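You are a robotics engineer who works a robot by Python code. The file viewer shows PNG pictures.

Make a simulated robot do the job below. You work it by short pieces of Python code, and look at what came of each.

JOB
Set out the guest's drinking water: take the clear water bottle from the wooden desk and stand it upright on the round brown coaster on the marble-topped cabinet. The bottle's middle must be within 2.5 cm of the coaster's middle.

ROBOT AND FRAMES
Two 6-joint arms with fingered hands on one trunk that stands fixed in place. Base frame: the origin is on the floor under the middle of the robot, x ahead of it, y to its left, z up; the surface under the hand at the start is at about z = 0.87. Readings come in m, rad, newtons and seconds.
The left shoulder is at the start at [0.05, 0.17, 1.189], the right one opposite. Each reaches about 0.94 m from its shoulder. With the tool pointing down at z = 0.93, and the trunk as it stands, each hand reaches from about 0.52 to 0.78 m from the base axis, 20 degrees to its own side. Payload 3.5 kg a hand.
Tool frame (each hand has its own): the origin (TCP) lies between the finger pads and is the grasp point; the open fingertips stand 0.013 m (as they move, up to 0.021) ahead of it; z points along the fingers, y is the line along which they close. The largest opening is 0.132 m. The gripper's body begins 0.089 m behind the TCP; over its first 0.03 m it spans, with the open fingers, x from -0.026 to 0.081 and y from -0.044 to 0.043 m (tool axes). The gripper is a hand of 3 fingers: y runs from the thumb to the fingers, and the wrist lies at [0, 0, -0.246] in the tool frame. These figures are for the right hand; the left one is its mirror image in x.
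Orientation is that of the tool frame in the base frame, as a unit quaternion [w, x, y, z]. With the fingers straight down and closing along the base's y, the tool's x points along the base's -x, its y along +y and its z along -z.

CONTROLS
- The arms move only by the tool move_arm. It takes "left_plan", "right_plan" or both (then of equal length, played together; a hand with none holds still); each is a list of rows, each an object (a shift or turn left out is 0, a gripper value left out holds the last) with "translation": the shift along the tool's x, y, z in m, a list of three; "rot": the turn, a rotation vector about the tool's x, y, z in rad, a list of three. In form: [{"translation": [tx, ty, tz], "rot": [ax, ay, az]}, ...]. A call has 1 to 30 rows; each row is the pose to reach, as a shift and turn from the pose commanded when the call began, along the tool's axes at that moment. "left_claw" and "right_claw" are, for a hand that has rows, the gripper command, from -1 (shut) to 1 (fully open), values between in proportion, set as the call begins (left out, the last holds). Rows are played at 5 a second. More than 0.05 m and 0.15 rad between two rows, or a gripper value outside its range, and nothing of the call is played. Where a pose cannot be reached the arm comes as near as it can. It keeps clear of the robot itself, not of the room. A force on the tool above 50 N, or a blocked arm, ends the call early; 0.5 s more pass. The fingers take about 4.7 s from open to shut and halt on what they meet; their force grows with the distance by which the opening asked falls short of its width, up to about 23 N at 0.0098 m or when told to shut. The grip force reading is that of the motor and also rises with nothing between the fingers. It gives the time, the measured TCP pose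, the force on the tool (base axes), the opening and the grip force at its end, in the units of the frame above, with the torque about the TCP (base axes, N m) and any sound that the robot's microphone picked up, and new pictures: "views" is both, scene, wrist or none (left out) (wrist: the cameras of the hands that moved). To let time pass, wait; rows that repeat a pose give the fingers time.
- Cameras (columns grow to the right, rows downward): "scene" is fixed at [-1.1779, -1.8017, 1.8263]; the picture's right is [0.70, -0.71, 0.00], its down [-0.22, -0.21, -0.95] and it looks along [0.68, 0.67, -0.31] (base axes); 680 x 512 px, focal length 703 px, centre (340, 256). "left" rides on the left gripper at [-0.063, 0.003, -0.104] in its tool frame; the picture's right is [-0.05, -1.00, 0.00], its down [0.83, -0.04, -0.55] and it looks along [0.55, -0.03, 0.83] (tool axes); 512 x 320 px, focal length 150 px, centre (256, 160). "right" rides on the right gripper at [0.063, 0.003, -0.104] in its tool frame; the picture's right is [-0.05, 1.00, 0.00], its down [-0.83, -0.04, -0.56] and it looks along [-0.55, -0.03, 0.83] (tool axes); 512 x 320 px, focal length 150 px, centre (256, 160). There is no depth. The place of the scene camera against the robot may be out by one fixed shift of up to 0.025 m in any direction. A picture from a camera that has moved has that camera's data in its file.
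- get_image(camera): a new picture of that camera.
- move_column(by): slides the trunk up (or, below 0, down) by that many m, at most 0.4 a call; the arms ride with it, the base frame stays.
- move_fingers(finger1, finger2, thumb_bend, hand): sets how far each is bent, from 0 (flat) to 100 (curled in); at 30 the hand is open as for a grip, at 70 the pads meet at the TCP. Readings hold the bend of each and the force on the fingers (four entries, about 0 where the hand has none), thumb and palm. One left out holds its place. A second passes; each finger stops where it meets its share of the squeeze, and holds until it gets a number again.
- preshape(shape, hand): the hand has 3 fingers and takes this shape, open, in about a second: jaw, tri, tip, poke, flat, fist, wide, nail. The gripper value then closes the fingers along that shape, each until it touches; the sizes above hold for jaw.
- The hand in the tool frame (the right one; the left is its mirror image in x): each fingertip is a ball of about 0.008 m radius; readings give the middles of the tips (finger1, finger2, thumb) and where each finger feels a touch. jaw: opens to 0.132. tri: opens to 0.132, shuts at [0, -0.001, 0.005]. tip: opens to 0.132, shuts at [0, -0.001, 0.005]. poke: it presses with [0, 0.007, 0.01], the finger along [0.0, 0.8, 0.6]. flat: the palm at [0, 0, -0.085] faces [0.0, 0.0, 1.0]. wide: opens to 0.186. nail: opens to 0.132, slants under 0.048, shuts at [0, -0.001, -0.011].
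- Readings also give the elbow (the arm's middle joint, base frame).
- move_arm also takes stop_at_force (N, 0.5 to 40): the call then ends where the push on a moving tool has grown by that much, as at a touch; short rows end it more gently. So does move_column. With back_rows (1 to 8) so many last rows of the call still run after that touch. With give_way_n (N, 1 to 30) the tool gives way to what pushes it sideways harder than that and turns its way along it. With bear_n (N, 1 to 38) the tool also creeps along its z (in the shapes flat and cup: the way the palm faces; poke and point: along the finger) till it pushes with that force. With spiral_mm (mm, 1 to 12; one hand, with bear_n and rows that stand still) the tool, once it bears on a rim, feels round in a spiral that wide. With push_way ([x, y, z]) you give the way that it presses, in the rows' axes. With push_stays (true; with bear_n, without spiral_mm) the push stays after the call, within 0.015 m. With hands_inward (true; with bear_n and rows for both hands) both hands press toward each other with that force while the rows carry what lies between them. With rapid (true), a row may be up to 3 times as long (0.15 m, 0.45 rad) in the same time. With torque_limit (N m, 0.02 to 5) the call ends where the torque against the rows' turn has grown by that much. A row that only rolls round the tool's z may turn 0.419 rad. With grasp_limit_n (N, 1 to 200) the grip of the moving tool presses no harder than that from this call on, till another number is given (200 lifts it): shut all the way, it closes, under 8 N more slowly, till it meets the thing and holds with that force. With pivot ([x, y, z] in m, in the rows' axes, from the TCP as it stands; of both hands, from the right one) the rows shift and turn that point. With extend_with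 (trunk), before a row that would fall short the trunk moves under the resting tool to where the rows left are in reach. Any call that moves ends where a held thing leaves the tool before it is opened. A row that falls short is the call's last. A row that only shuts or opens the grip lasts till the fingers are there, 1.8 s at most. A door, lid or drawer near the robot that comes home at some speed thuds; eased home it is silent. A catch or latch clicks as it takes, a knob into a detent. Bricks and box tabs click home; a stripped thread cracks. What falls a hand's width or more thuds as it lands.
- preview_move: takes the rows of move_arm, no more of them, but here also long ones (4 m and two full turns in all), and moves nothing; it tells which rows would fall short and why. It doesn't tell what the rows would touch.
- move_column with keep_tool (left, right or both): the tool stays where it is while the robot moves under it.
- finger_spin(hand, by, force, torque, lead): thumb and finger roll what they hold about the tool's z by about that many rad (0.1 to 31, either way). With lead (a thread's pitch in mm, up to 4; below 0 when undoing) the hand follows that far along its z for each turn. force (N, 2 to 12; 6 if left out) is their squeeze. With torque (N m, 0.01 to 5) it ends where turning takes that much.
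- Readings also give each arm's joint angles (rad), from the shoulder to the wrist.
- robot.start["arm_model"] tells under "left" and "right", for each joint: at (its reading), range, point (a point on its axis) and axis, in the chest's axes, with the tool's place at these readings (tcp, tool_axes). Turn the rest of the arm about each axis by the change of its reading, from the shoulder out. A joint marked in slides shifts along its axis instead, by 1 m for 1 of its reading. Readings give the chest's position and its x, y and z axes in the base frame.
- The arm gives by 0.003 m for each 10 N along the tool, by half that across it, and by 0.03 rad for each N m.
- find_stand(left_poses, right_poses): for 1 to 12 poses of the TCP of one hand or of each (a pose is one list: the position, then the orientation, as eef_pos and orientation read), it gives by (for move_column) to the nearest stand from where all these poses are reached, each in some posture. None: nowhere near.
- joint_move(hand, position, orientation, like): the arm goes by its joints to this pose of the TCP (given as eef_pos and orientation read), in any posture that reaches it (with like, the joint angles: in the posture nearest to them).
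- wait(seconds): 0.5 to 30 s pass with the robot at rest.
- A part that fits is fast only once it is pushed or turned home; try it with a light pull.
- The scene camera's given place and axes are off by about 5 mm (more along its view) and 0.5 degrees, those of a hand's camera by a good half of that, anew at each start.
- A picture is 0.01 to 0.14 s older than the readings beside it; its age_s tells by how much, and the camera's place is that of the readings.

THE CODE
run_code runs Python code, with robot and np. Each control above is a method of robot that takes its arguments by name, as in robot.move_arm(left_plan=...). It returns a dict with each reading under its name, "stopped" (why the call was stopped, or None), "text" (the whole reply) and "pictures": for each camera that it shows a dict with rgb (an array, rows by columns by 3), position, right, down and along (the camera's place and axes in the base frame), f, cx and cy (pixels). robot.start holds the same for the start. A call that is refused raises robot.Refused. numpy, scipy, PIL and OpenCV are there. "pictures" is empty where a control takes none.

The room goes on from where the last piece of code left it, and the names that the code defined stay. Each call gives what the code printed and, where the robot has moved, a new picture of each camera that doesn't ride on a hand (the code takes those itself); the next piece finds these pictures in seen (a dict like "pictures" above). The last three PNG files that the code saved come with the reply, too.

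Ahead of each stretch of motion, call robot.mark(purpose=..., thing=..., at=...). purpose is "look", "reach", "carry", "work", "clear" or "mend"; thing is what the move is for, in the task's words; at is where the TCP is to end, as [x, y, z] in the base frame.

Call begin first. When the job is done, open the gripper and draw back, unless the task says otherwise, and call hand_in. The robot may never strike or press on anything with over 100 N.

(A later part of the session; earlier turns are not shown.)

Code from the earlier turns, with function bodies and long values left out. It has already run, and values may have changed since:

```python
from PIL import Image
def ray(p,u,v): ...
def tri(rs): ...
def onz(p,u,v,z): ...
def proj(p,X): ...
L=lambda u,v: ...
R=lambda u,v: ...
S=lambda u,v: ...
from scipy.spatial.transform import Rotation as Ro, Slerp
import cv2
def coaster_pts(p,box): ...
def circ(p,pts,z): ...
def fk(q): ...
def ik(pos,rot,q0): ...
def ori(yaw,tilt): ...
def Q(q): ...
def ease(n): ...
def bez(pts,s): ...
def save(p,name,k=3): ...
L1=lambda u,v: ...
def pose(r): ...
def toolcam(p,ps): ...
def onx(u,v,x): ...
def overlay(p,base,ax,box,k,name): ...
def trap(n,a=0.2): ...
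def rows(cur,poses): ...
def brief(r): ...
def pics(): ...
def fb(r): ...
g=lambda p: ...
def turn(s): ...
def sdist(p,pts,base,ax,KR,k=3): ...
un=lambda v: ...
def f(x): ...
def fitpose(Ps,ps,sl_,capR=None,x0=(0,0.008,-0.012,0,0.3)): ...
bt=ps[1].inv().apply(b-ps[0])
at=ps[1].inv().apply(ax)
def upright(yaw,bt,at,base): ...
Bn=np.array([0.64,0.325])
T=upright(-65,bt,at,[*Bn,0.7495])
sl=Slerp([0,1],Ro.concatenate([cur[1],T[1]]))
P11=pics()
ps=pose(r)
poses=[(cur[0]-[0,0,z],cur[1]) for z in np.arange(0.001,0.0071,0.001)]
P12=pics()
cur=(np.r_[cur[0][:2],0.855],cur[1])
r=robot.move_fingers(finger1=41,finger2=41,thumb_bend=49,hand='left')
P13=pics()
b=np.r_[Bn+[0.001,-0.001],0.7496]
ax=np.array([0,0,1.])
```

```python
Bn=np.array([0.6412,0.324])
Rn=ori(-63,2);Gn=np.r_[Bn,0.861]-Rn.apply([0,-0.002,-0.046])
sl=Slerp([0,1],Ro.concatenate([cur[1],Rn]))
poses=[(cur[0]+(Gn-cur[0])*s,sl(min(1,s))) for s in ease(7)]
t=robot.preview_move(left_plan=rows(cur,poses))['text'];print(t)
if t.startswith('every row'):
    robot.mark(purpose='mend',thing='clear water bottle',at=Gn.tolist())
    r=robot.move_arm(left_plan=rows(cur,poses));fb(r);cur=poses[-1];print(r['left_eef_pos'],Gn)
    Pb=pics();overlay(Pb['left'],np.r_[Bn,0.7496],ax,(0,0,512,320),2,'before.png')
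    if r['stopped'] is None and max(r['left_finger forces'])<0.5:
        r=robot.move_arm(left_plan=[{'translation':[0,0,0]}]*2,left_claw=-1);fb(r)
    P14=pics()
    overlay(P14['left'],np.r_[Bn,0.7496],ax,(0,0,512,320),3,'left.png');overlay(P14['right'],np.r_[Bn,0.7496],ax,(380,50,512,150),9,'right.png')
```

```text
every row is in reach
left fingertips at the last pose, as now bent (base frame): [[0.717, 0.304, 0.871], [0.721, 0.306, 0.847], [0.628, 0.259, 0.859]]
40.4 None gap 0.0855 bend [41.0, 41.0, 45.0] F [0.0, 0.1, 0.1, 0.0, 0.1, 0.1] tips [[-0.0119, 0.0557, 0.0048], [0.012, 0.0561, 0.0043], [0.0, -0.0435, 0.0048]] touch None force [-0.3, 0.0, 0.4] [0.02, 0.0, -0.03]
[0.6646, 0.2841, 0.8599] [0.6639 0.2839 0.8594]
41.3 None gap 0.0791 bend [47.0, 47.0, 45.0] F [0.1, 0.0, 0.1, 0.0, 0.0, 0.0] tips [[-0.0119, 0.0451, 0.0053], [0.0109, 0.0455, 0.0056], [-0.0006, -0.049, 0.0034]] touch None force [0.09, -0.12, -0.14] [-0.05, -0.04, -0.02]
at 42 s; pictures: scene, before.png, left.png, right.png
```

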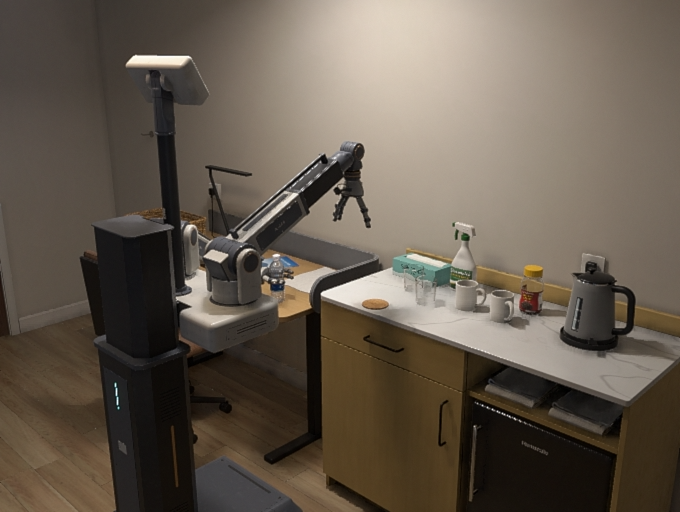

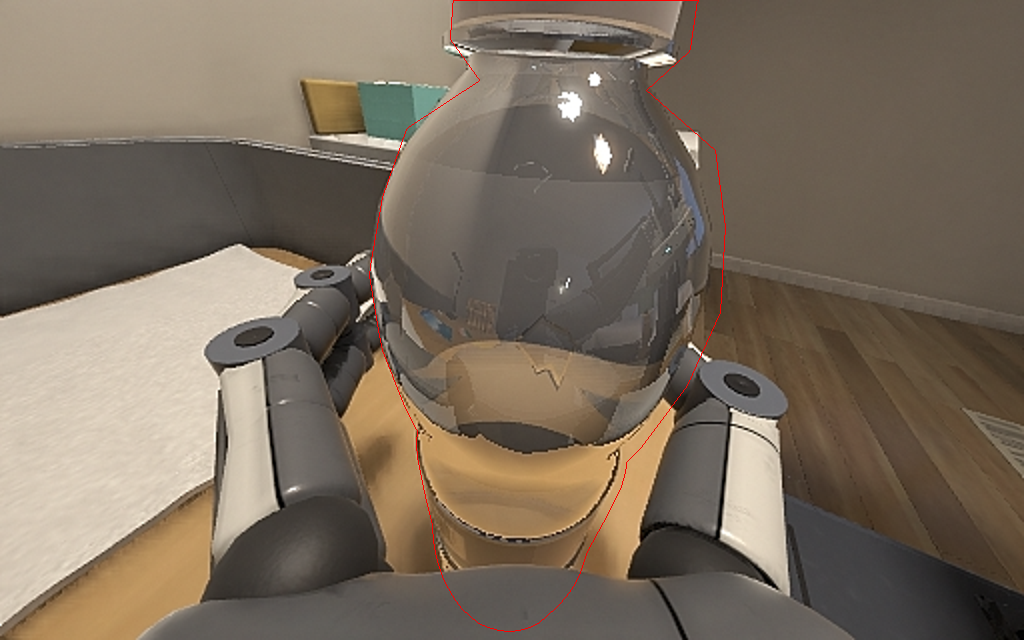

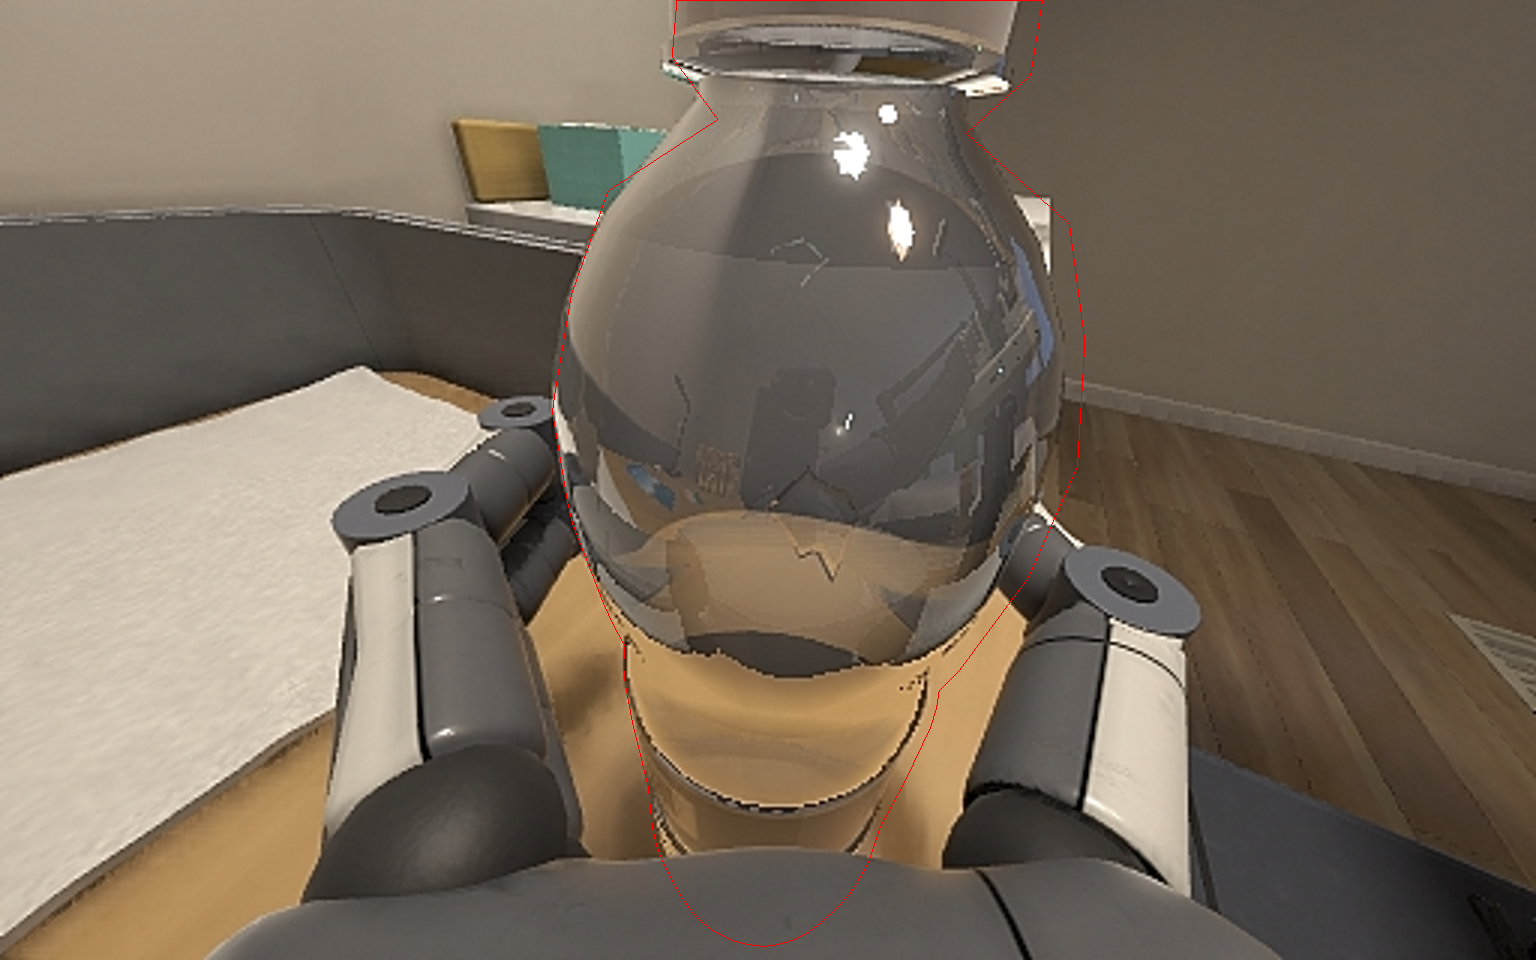

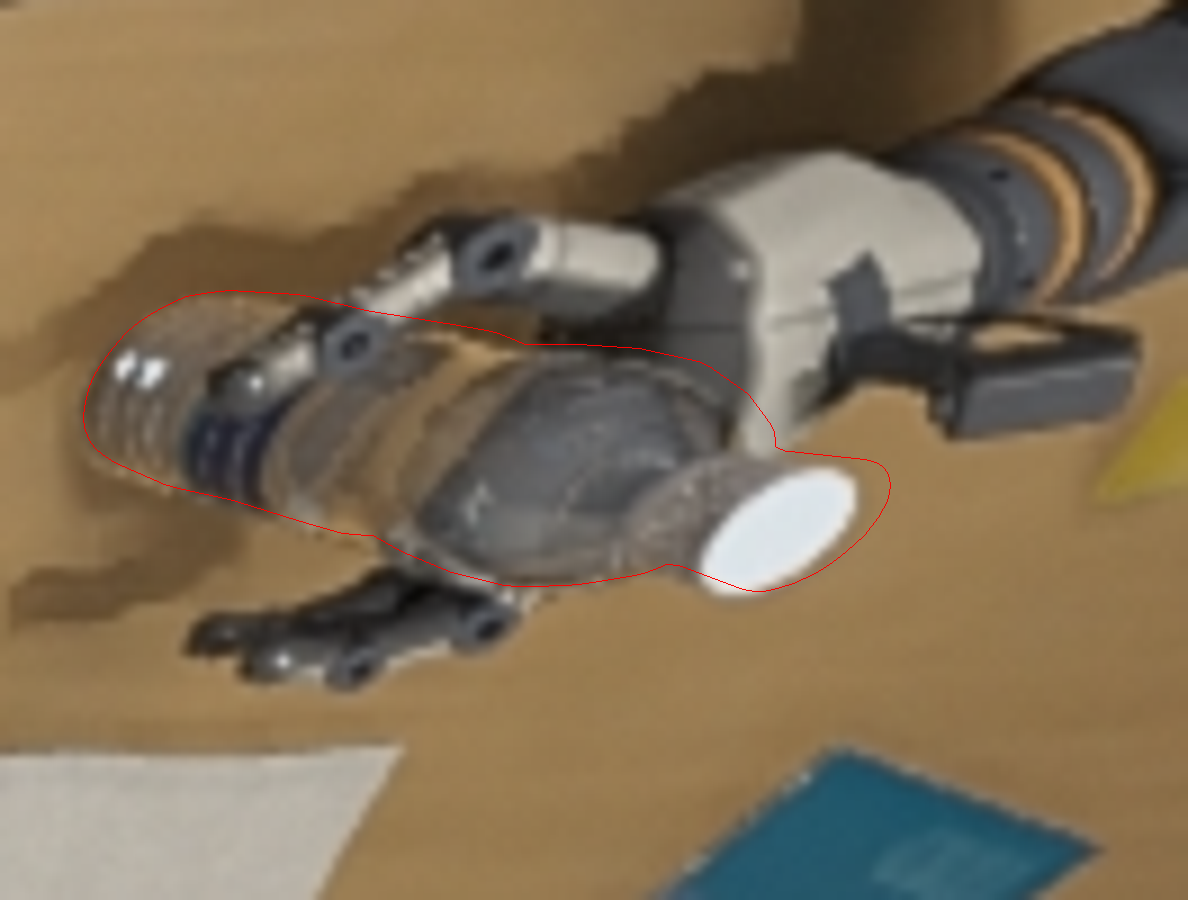

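```python
r=robot.move_fingers(finger1=95,finger2=95,thumb_bend=95,hand='left');fb(r)
P15=pics()
overlay(P15['left'],np.r_[Bn,0.7496],ax,(0,0,512,320),3,'left.png');overlay(P15['right'],np.r_[Bn,0.7496],ax,(380,50,512,150),9,'right.png');overlay(P15['scene'],np.r_[Bn,0.7496],ax,(240,235,330,315),12,'scene.png')
```

```text
44.9 None gap 0.0 bend [79.0, 77.0, 87.0] F [1.6, 1.5, 0.0, 0.1, 1.7, 0.1] tips [[-0.0121, -0.0079, -0.0059], [0.0116, -0.0048, -0.0047], [0.0002, -0.0064, -0.0067]] touch [[-0.0135, 0.025, -0.0521], [0.0112, 0.0224, -0.0333], [0.0008, -0.026, -0.0314]] force [0.41, -0.38, 0.52] [0.03, 0.0, -0.02]
at 45 s; pictures: scene, left.png, right.png, scene.png
```

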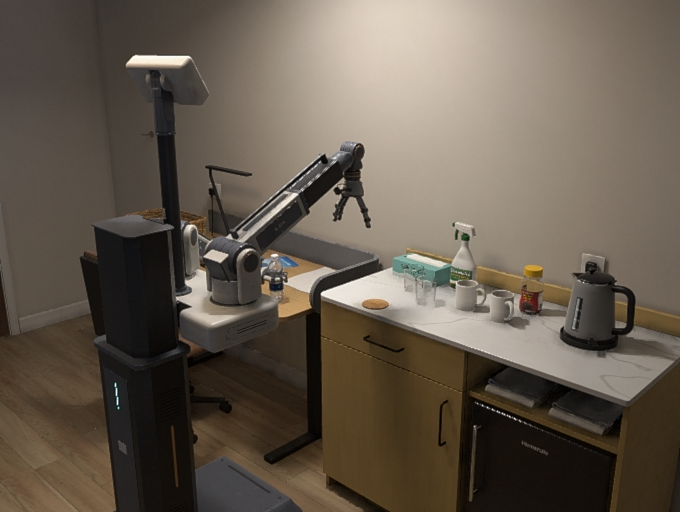

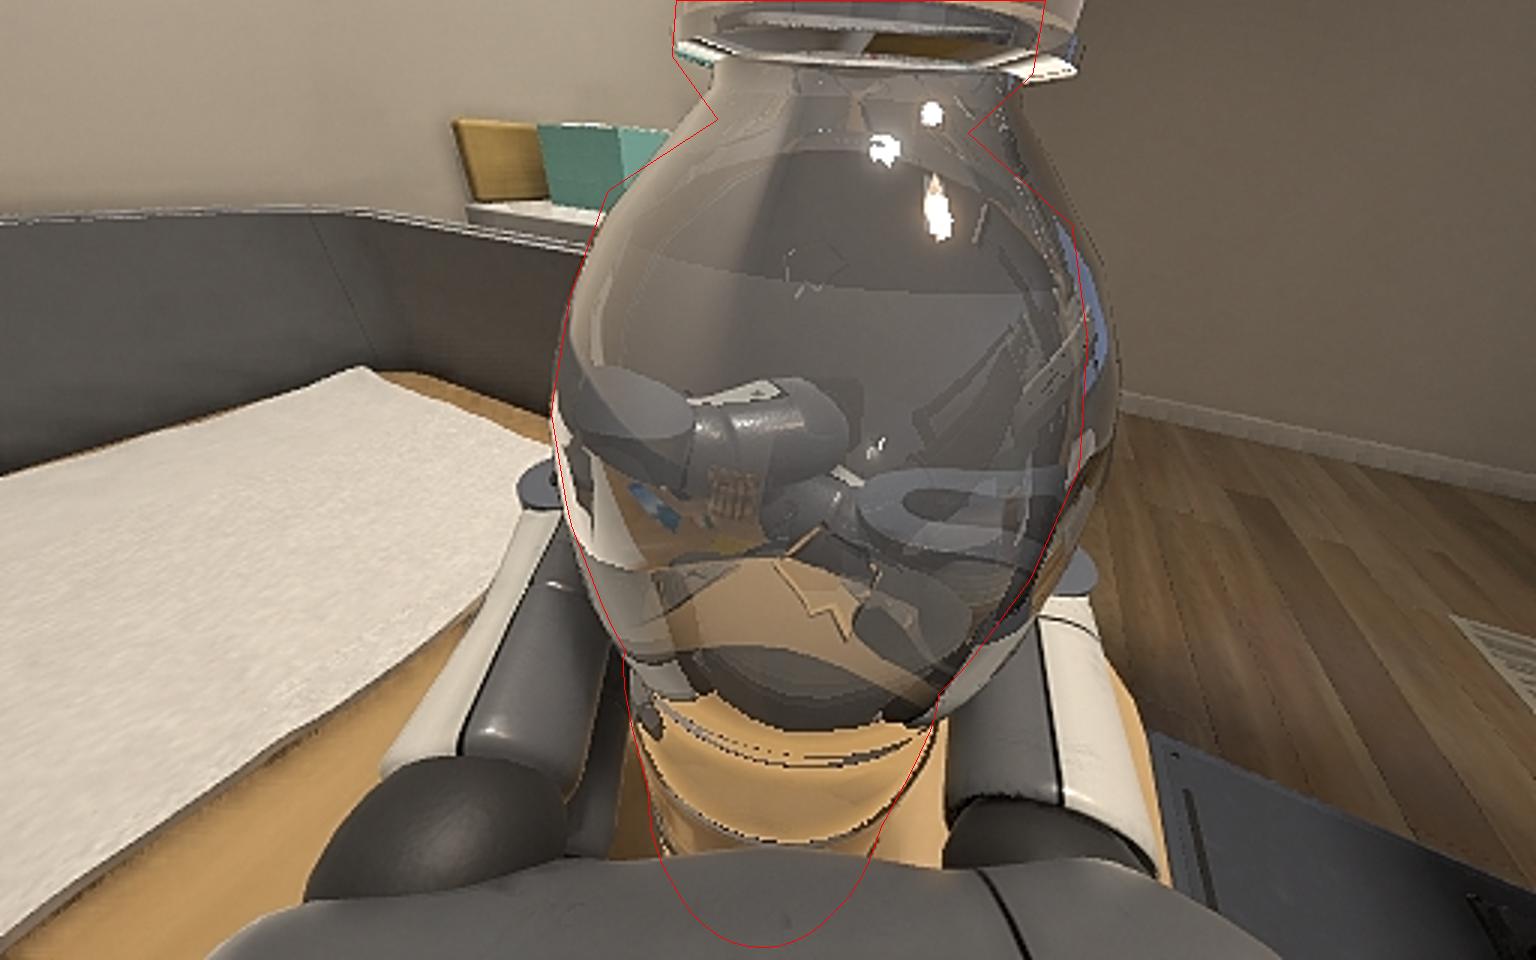

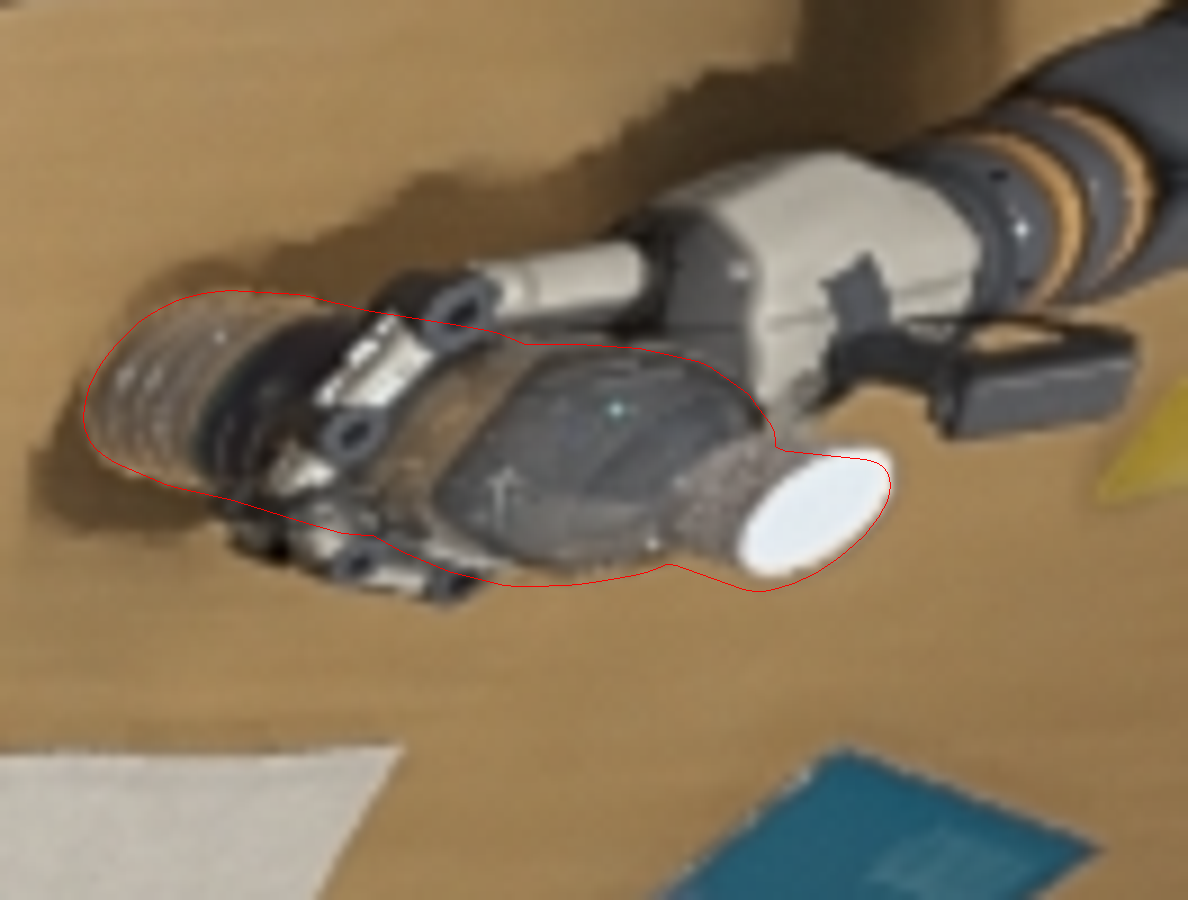

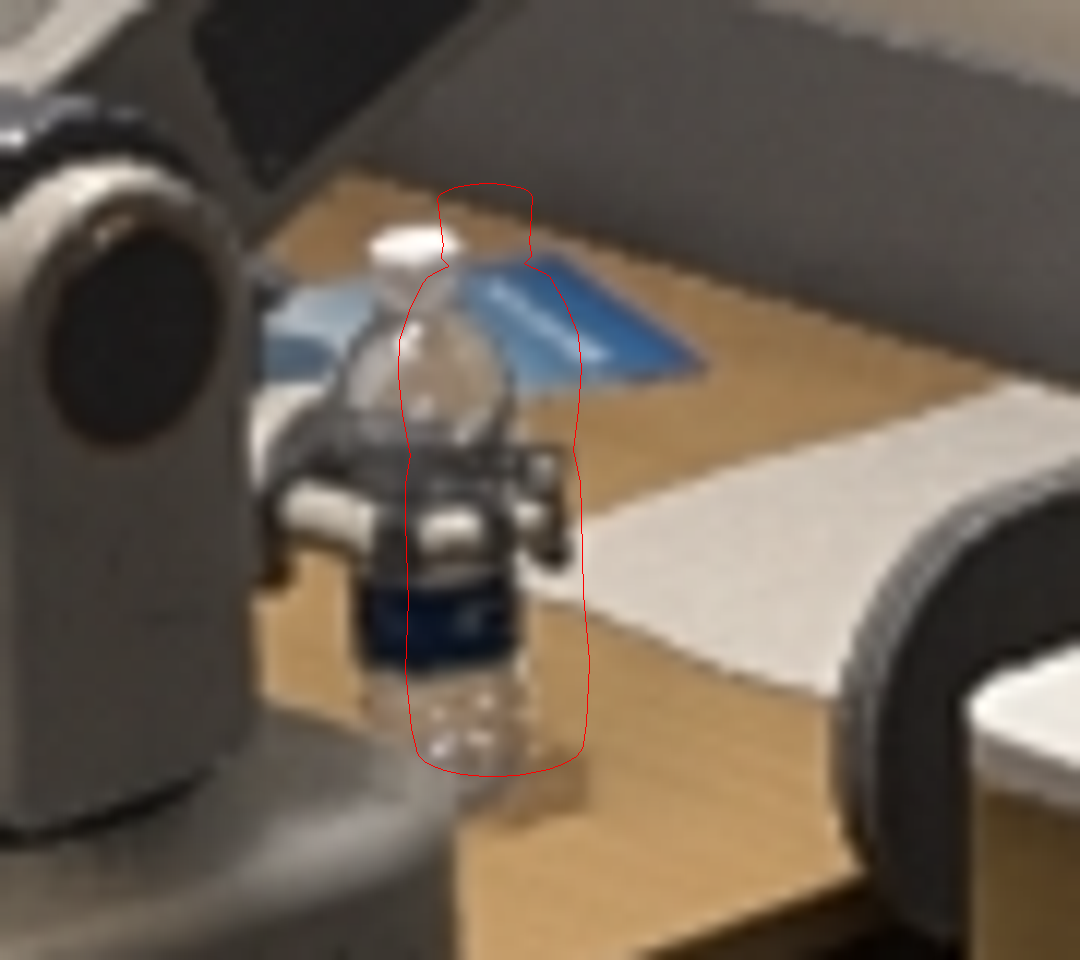

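```python
r=robot.move_fingers(finger1=100,finger2=100,thumb_bend=100,hand='left');brief(r)
P16=pics()
overlay(P16['left'],np.r_[Bn,0.7496],ax,(0,0,512,320),3,'left.png');overlay(P16['right'],np.r_[Bn,0.7496],ax,(380,50,512,150),9,'right.png')
```

```text
clock: 45.9
left_eef_pos: [0.6645, 0.2838, 0.8596]
left_orientation: [0.592, 0.376, 0.613, -0.363]
left_contact_force: [0.5, -0.4, -0.3]
left_mean force: [0.35, -0.64, 0.01]
left_wrist_torque: [-0.02, 0.03, 0.0]
left_finger_gap: 0.0
left_finger_force: 2.7
left_shape: fingers
left_bend: [78.0, 77.0, 80.0]
left_finger forces: [2.0, 1.2, 0.0, 0.0, 2.5, 0.0]
left_fingertips: [[-0.0114, -0.0054, -0.0069], [0.012, -0.0031, -0.0036], [0.0011, -0.0029, -0.0095]]
left_touch: [[-0.0136, 0.027, -0.0519], [0.0118, 0.0233, -0.034], [0.0011, -0.025, -0.0319]]
left_joint angles: [0.585, 1.084, 0.0, 0.262, 1.487, -1.653, -0.494]
left_elbow: [0.4802, 0.4545, 0.9167]
at 46 s; pictures: scene, left.png, right.png
```

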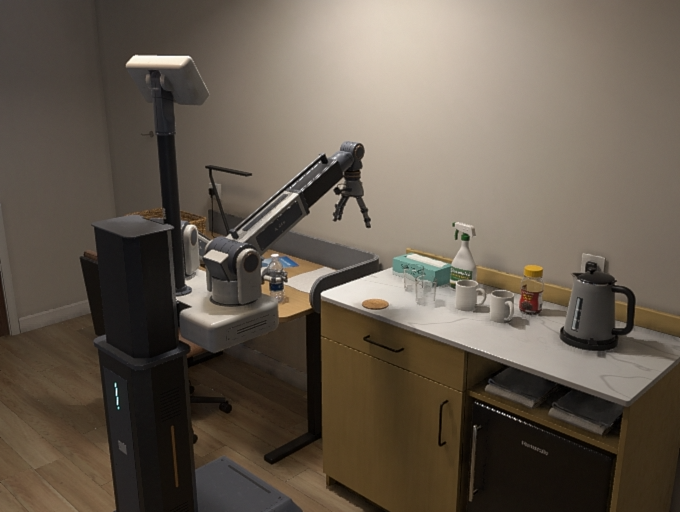

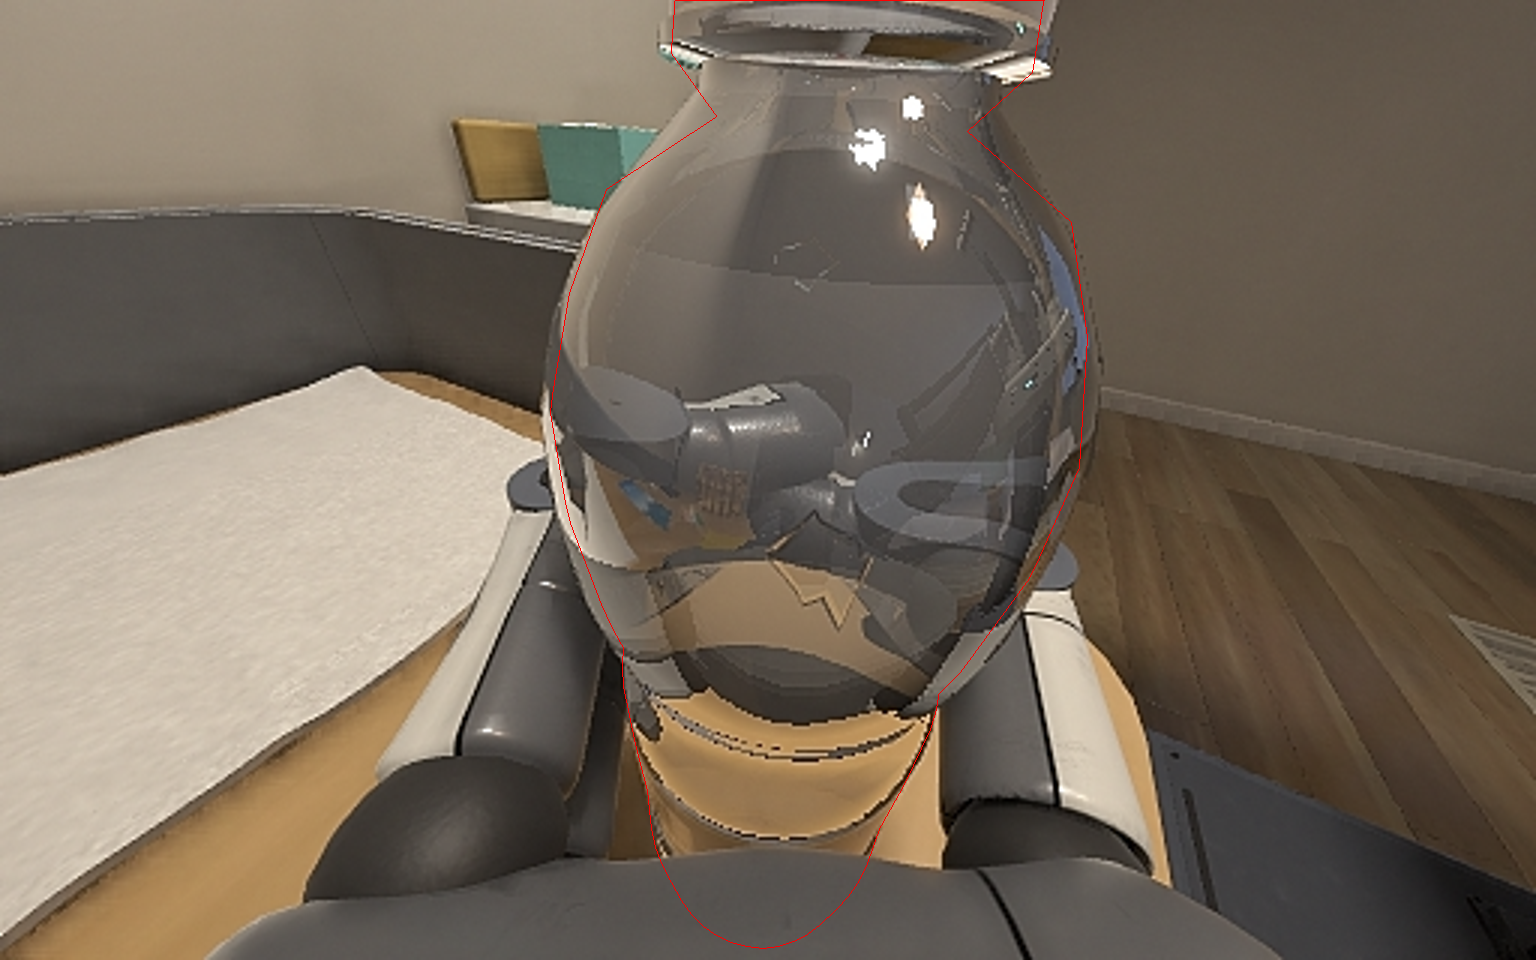

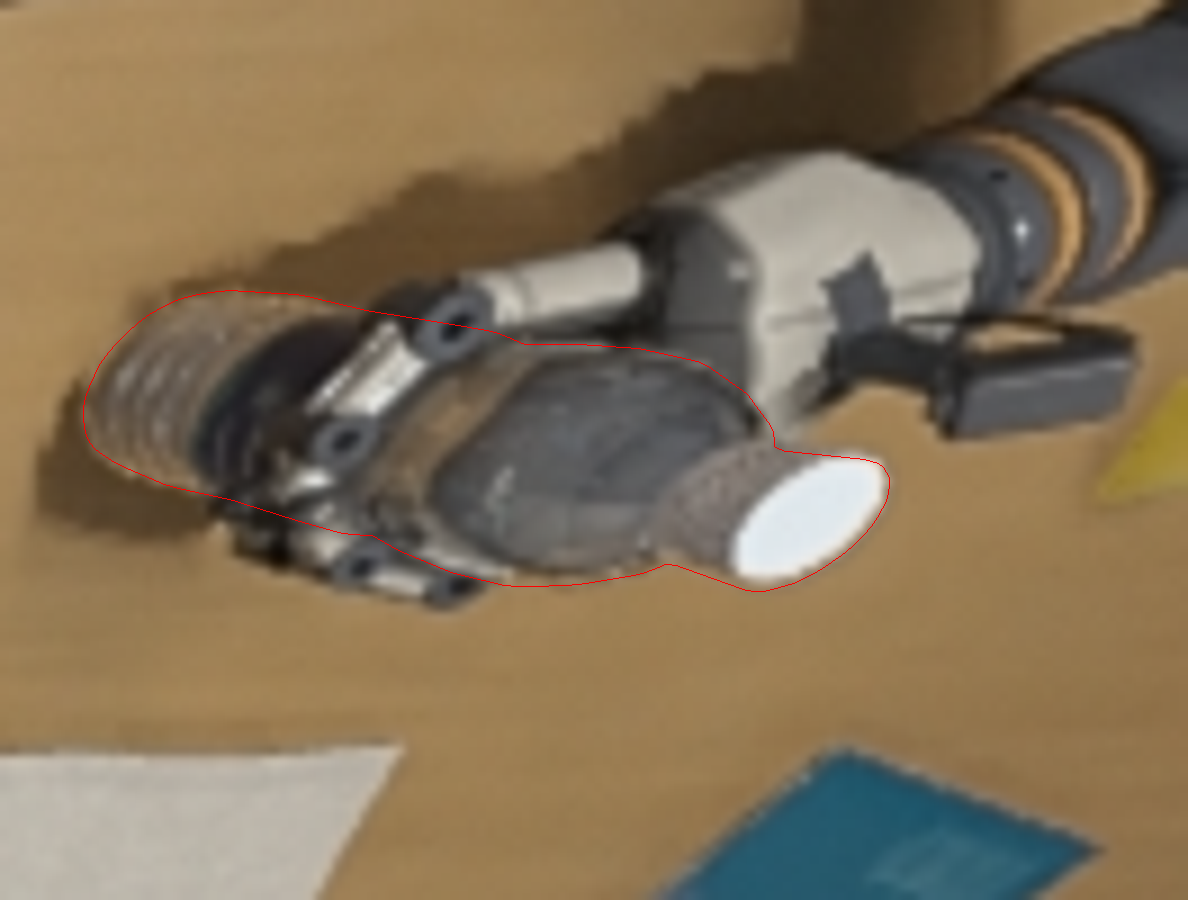

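```python
r=robot.wait(seconds=1.0);fb(r);print(r['left_finger_force'])
```

```text
46.9 None gap 0.0 bend [78.0, 77.0, 80.0] F [1.8, 1.1, 0.0, 0.1, 2.5, 0.0] tips [[-0.0114, -0.0054, -0.0069], [0.012, -0.0031, -0.0036], [0.0011, -0.0029, -0.0095]] touch [[-0.0131, 0.0257, -0.0512], [0.0124, 0.0231, -0.0338], [0.0009, -0.024, -0.032]] force [0.37, -1.09, 0.3] [-0.04, 0.06, 0.02]
2.5
at 47 s; pictures: scene
```

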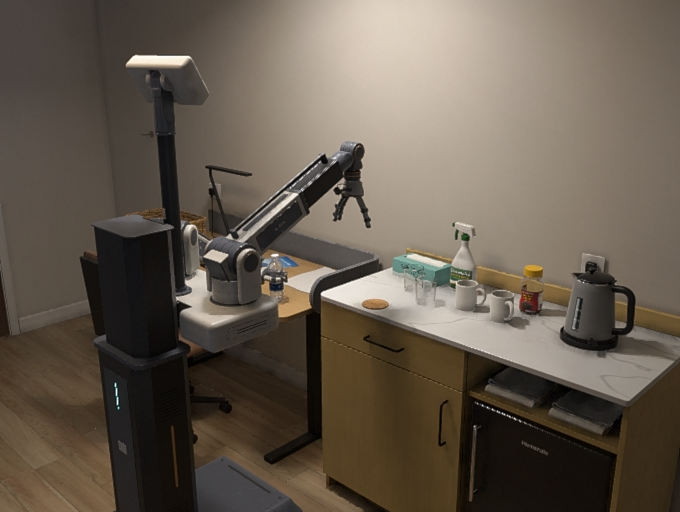

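```python
a0=cur[0];poses=[(a0+np.array([0,0,0.02])*s,Rn) for s in ease(8)]
robot.mark(purpose='carry',thing='clear water bottle',at=poses[-1][0].tolist())
r=robot.move_arm(left_plan=rows(cur,poses));fb(r);cur=poses[-1];print(r['left_eef_pos'],r['left_finger_force'])
P17=pics()
overlay(P17['left'],np.r_[Bn,0.7696],ax,(0,0,512,320),3,'left.png');overlay(P17['right'],np.r_[Bn,0.7696],ax,(380,50,512,150),9,'right.png');overlay(P17['scene'],np.r_[Bn,0.7496],ax,(240,235,330,315),12,'scene.png')
```

```text
48.9 None gap 0.0 bend [78.0, 77.0, 80.0] F [3.0, 0.3, 0.0, 0.1, 4.1, 0.0] tips [[-0.0114, -0.0054, -0.0069], [0.0117, -0.0031, -0.0053], [0.0011, -0.0029, -0.0095]] touch [[-0.0125, 0.0264, -0.0534], [0.0108, 0.0259, -0.0531], [-0.0015, -0.0291, -0.0619]] force [-0.5, -0.2, -4.8] [-0.23, -0.11, -0.04]
[0.6662, 0.2827, 0.8802] 3.7
at 49 s; pictures: scene, left.png, right.png, scene.png
```

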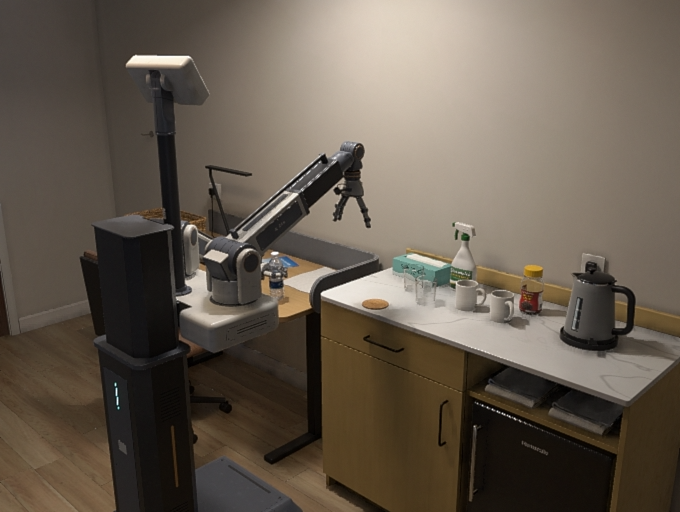

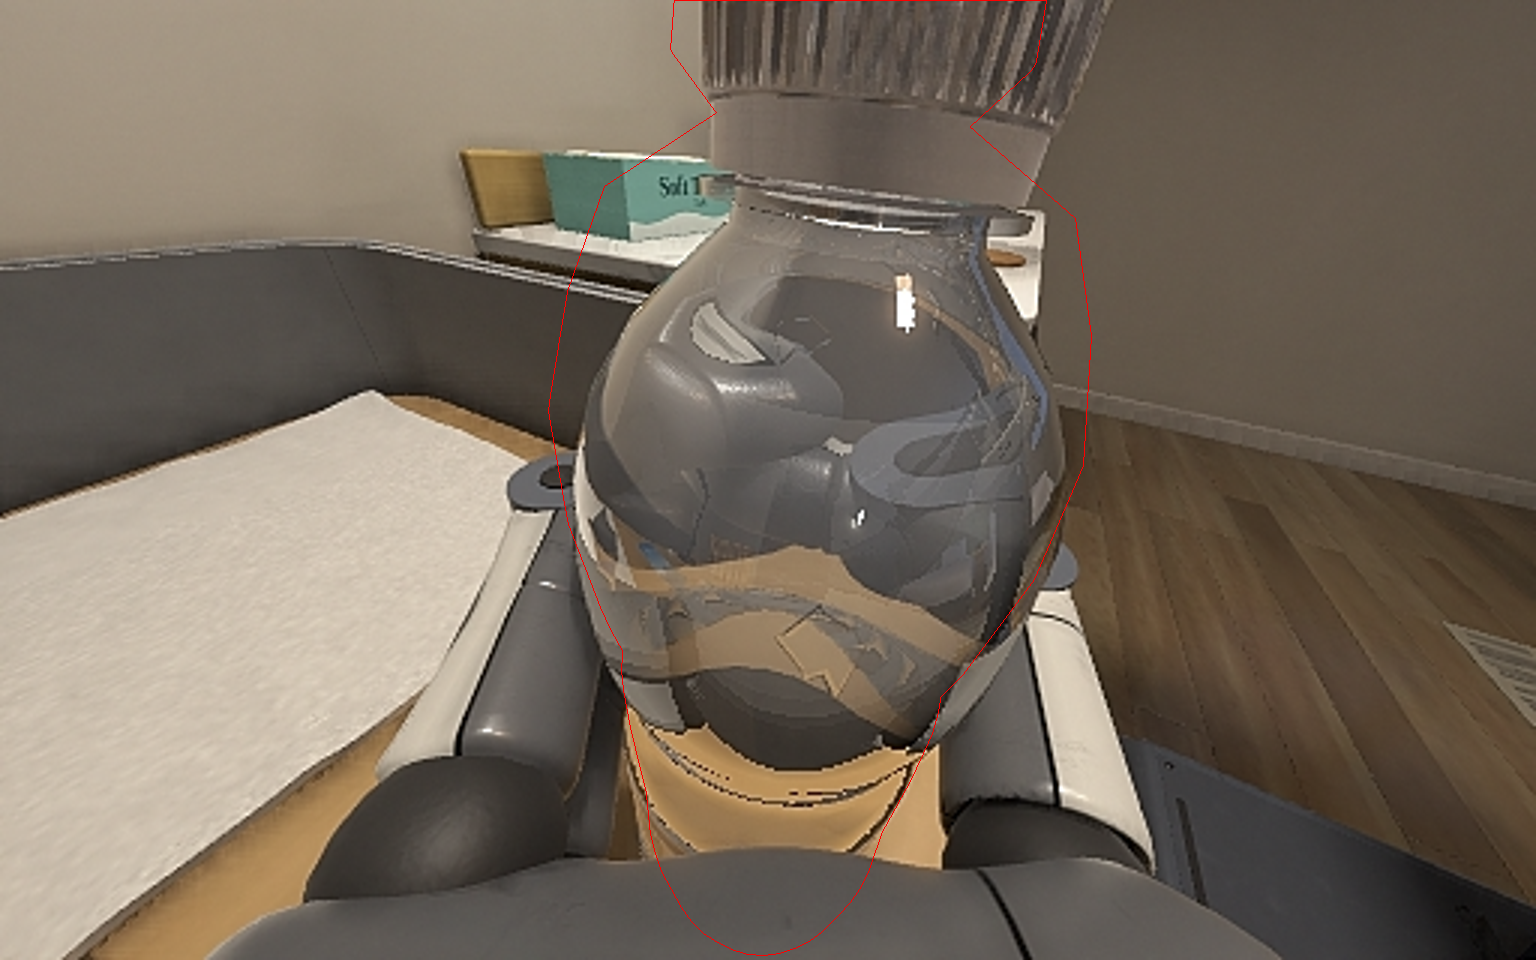

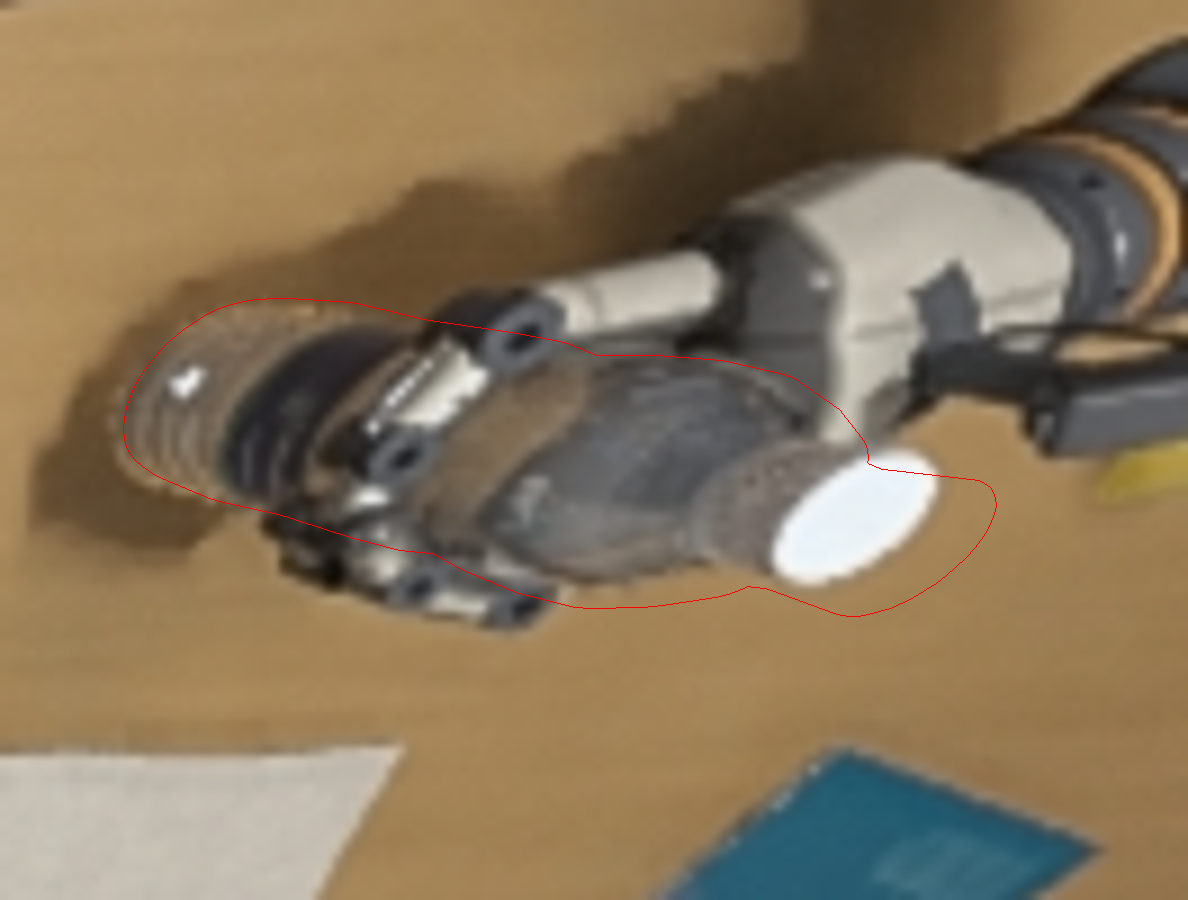

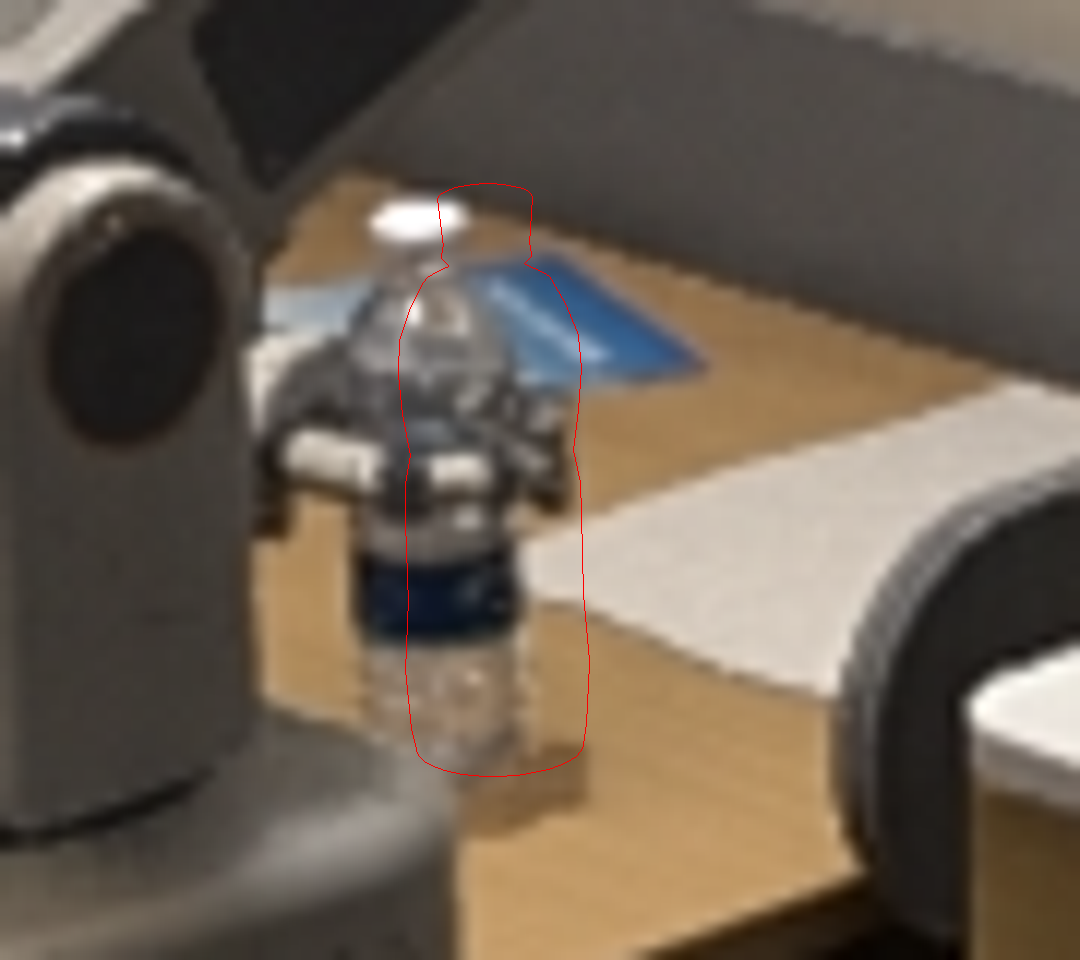

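```python
a0=cur[0];poses=[(a0+np.array([0,-0.004,0.05])*s,Rn) for s in ease(9)]
robot.mark(purpose='carry',thing='clear water bottle',at=poses[-1][0].tolist())
r=robot.move_arm(left_plan=rows(cur,poses));fb(r);cur=poses[-1];print(r['left_eef_pos'],r['left_finger_force'])
P18=pics()
print('creep px',cv2.phaseCorrelate(g(P17)[0:80,245:335],g(P18)[0:80,245:335]))
save(P18['left'],'left.png');Image.fromarray(P18['right']['rgb']).crop((380,50,512,150)).resize((1188,900),Image.BICUBIC).save('right.png')
```

```text
51.0 None gap 0.0 bend [78.0, 77.0, 80.0] F [3.1, 0.4, 0.0, 0.0, 4.1, 0.0] tips [[-0.0114, -0.0054, -0.0069], [0.0117, -0.0031, -0.0053], [0.0011, -0.0029, -0.0095]] touch [[-0.012, 0.0271, -0.053], [0.0125, 0.0266, -0.0525], [-0.0019, -0.0294, -0.0623]] force [0.5, -0.5, -4.7] [-0.2, -0.11, -0.02]
[0.6654, 0.2798, 0.9306] 3.2
creep px ((-0.15337300300835466, 1.3651488826335054), 0.6505284044477675)
at 51 s; pictures: scene, left.png, right.png
```

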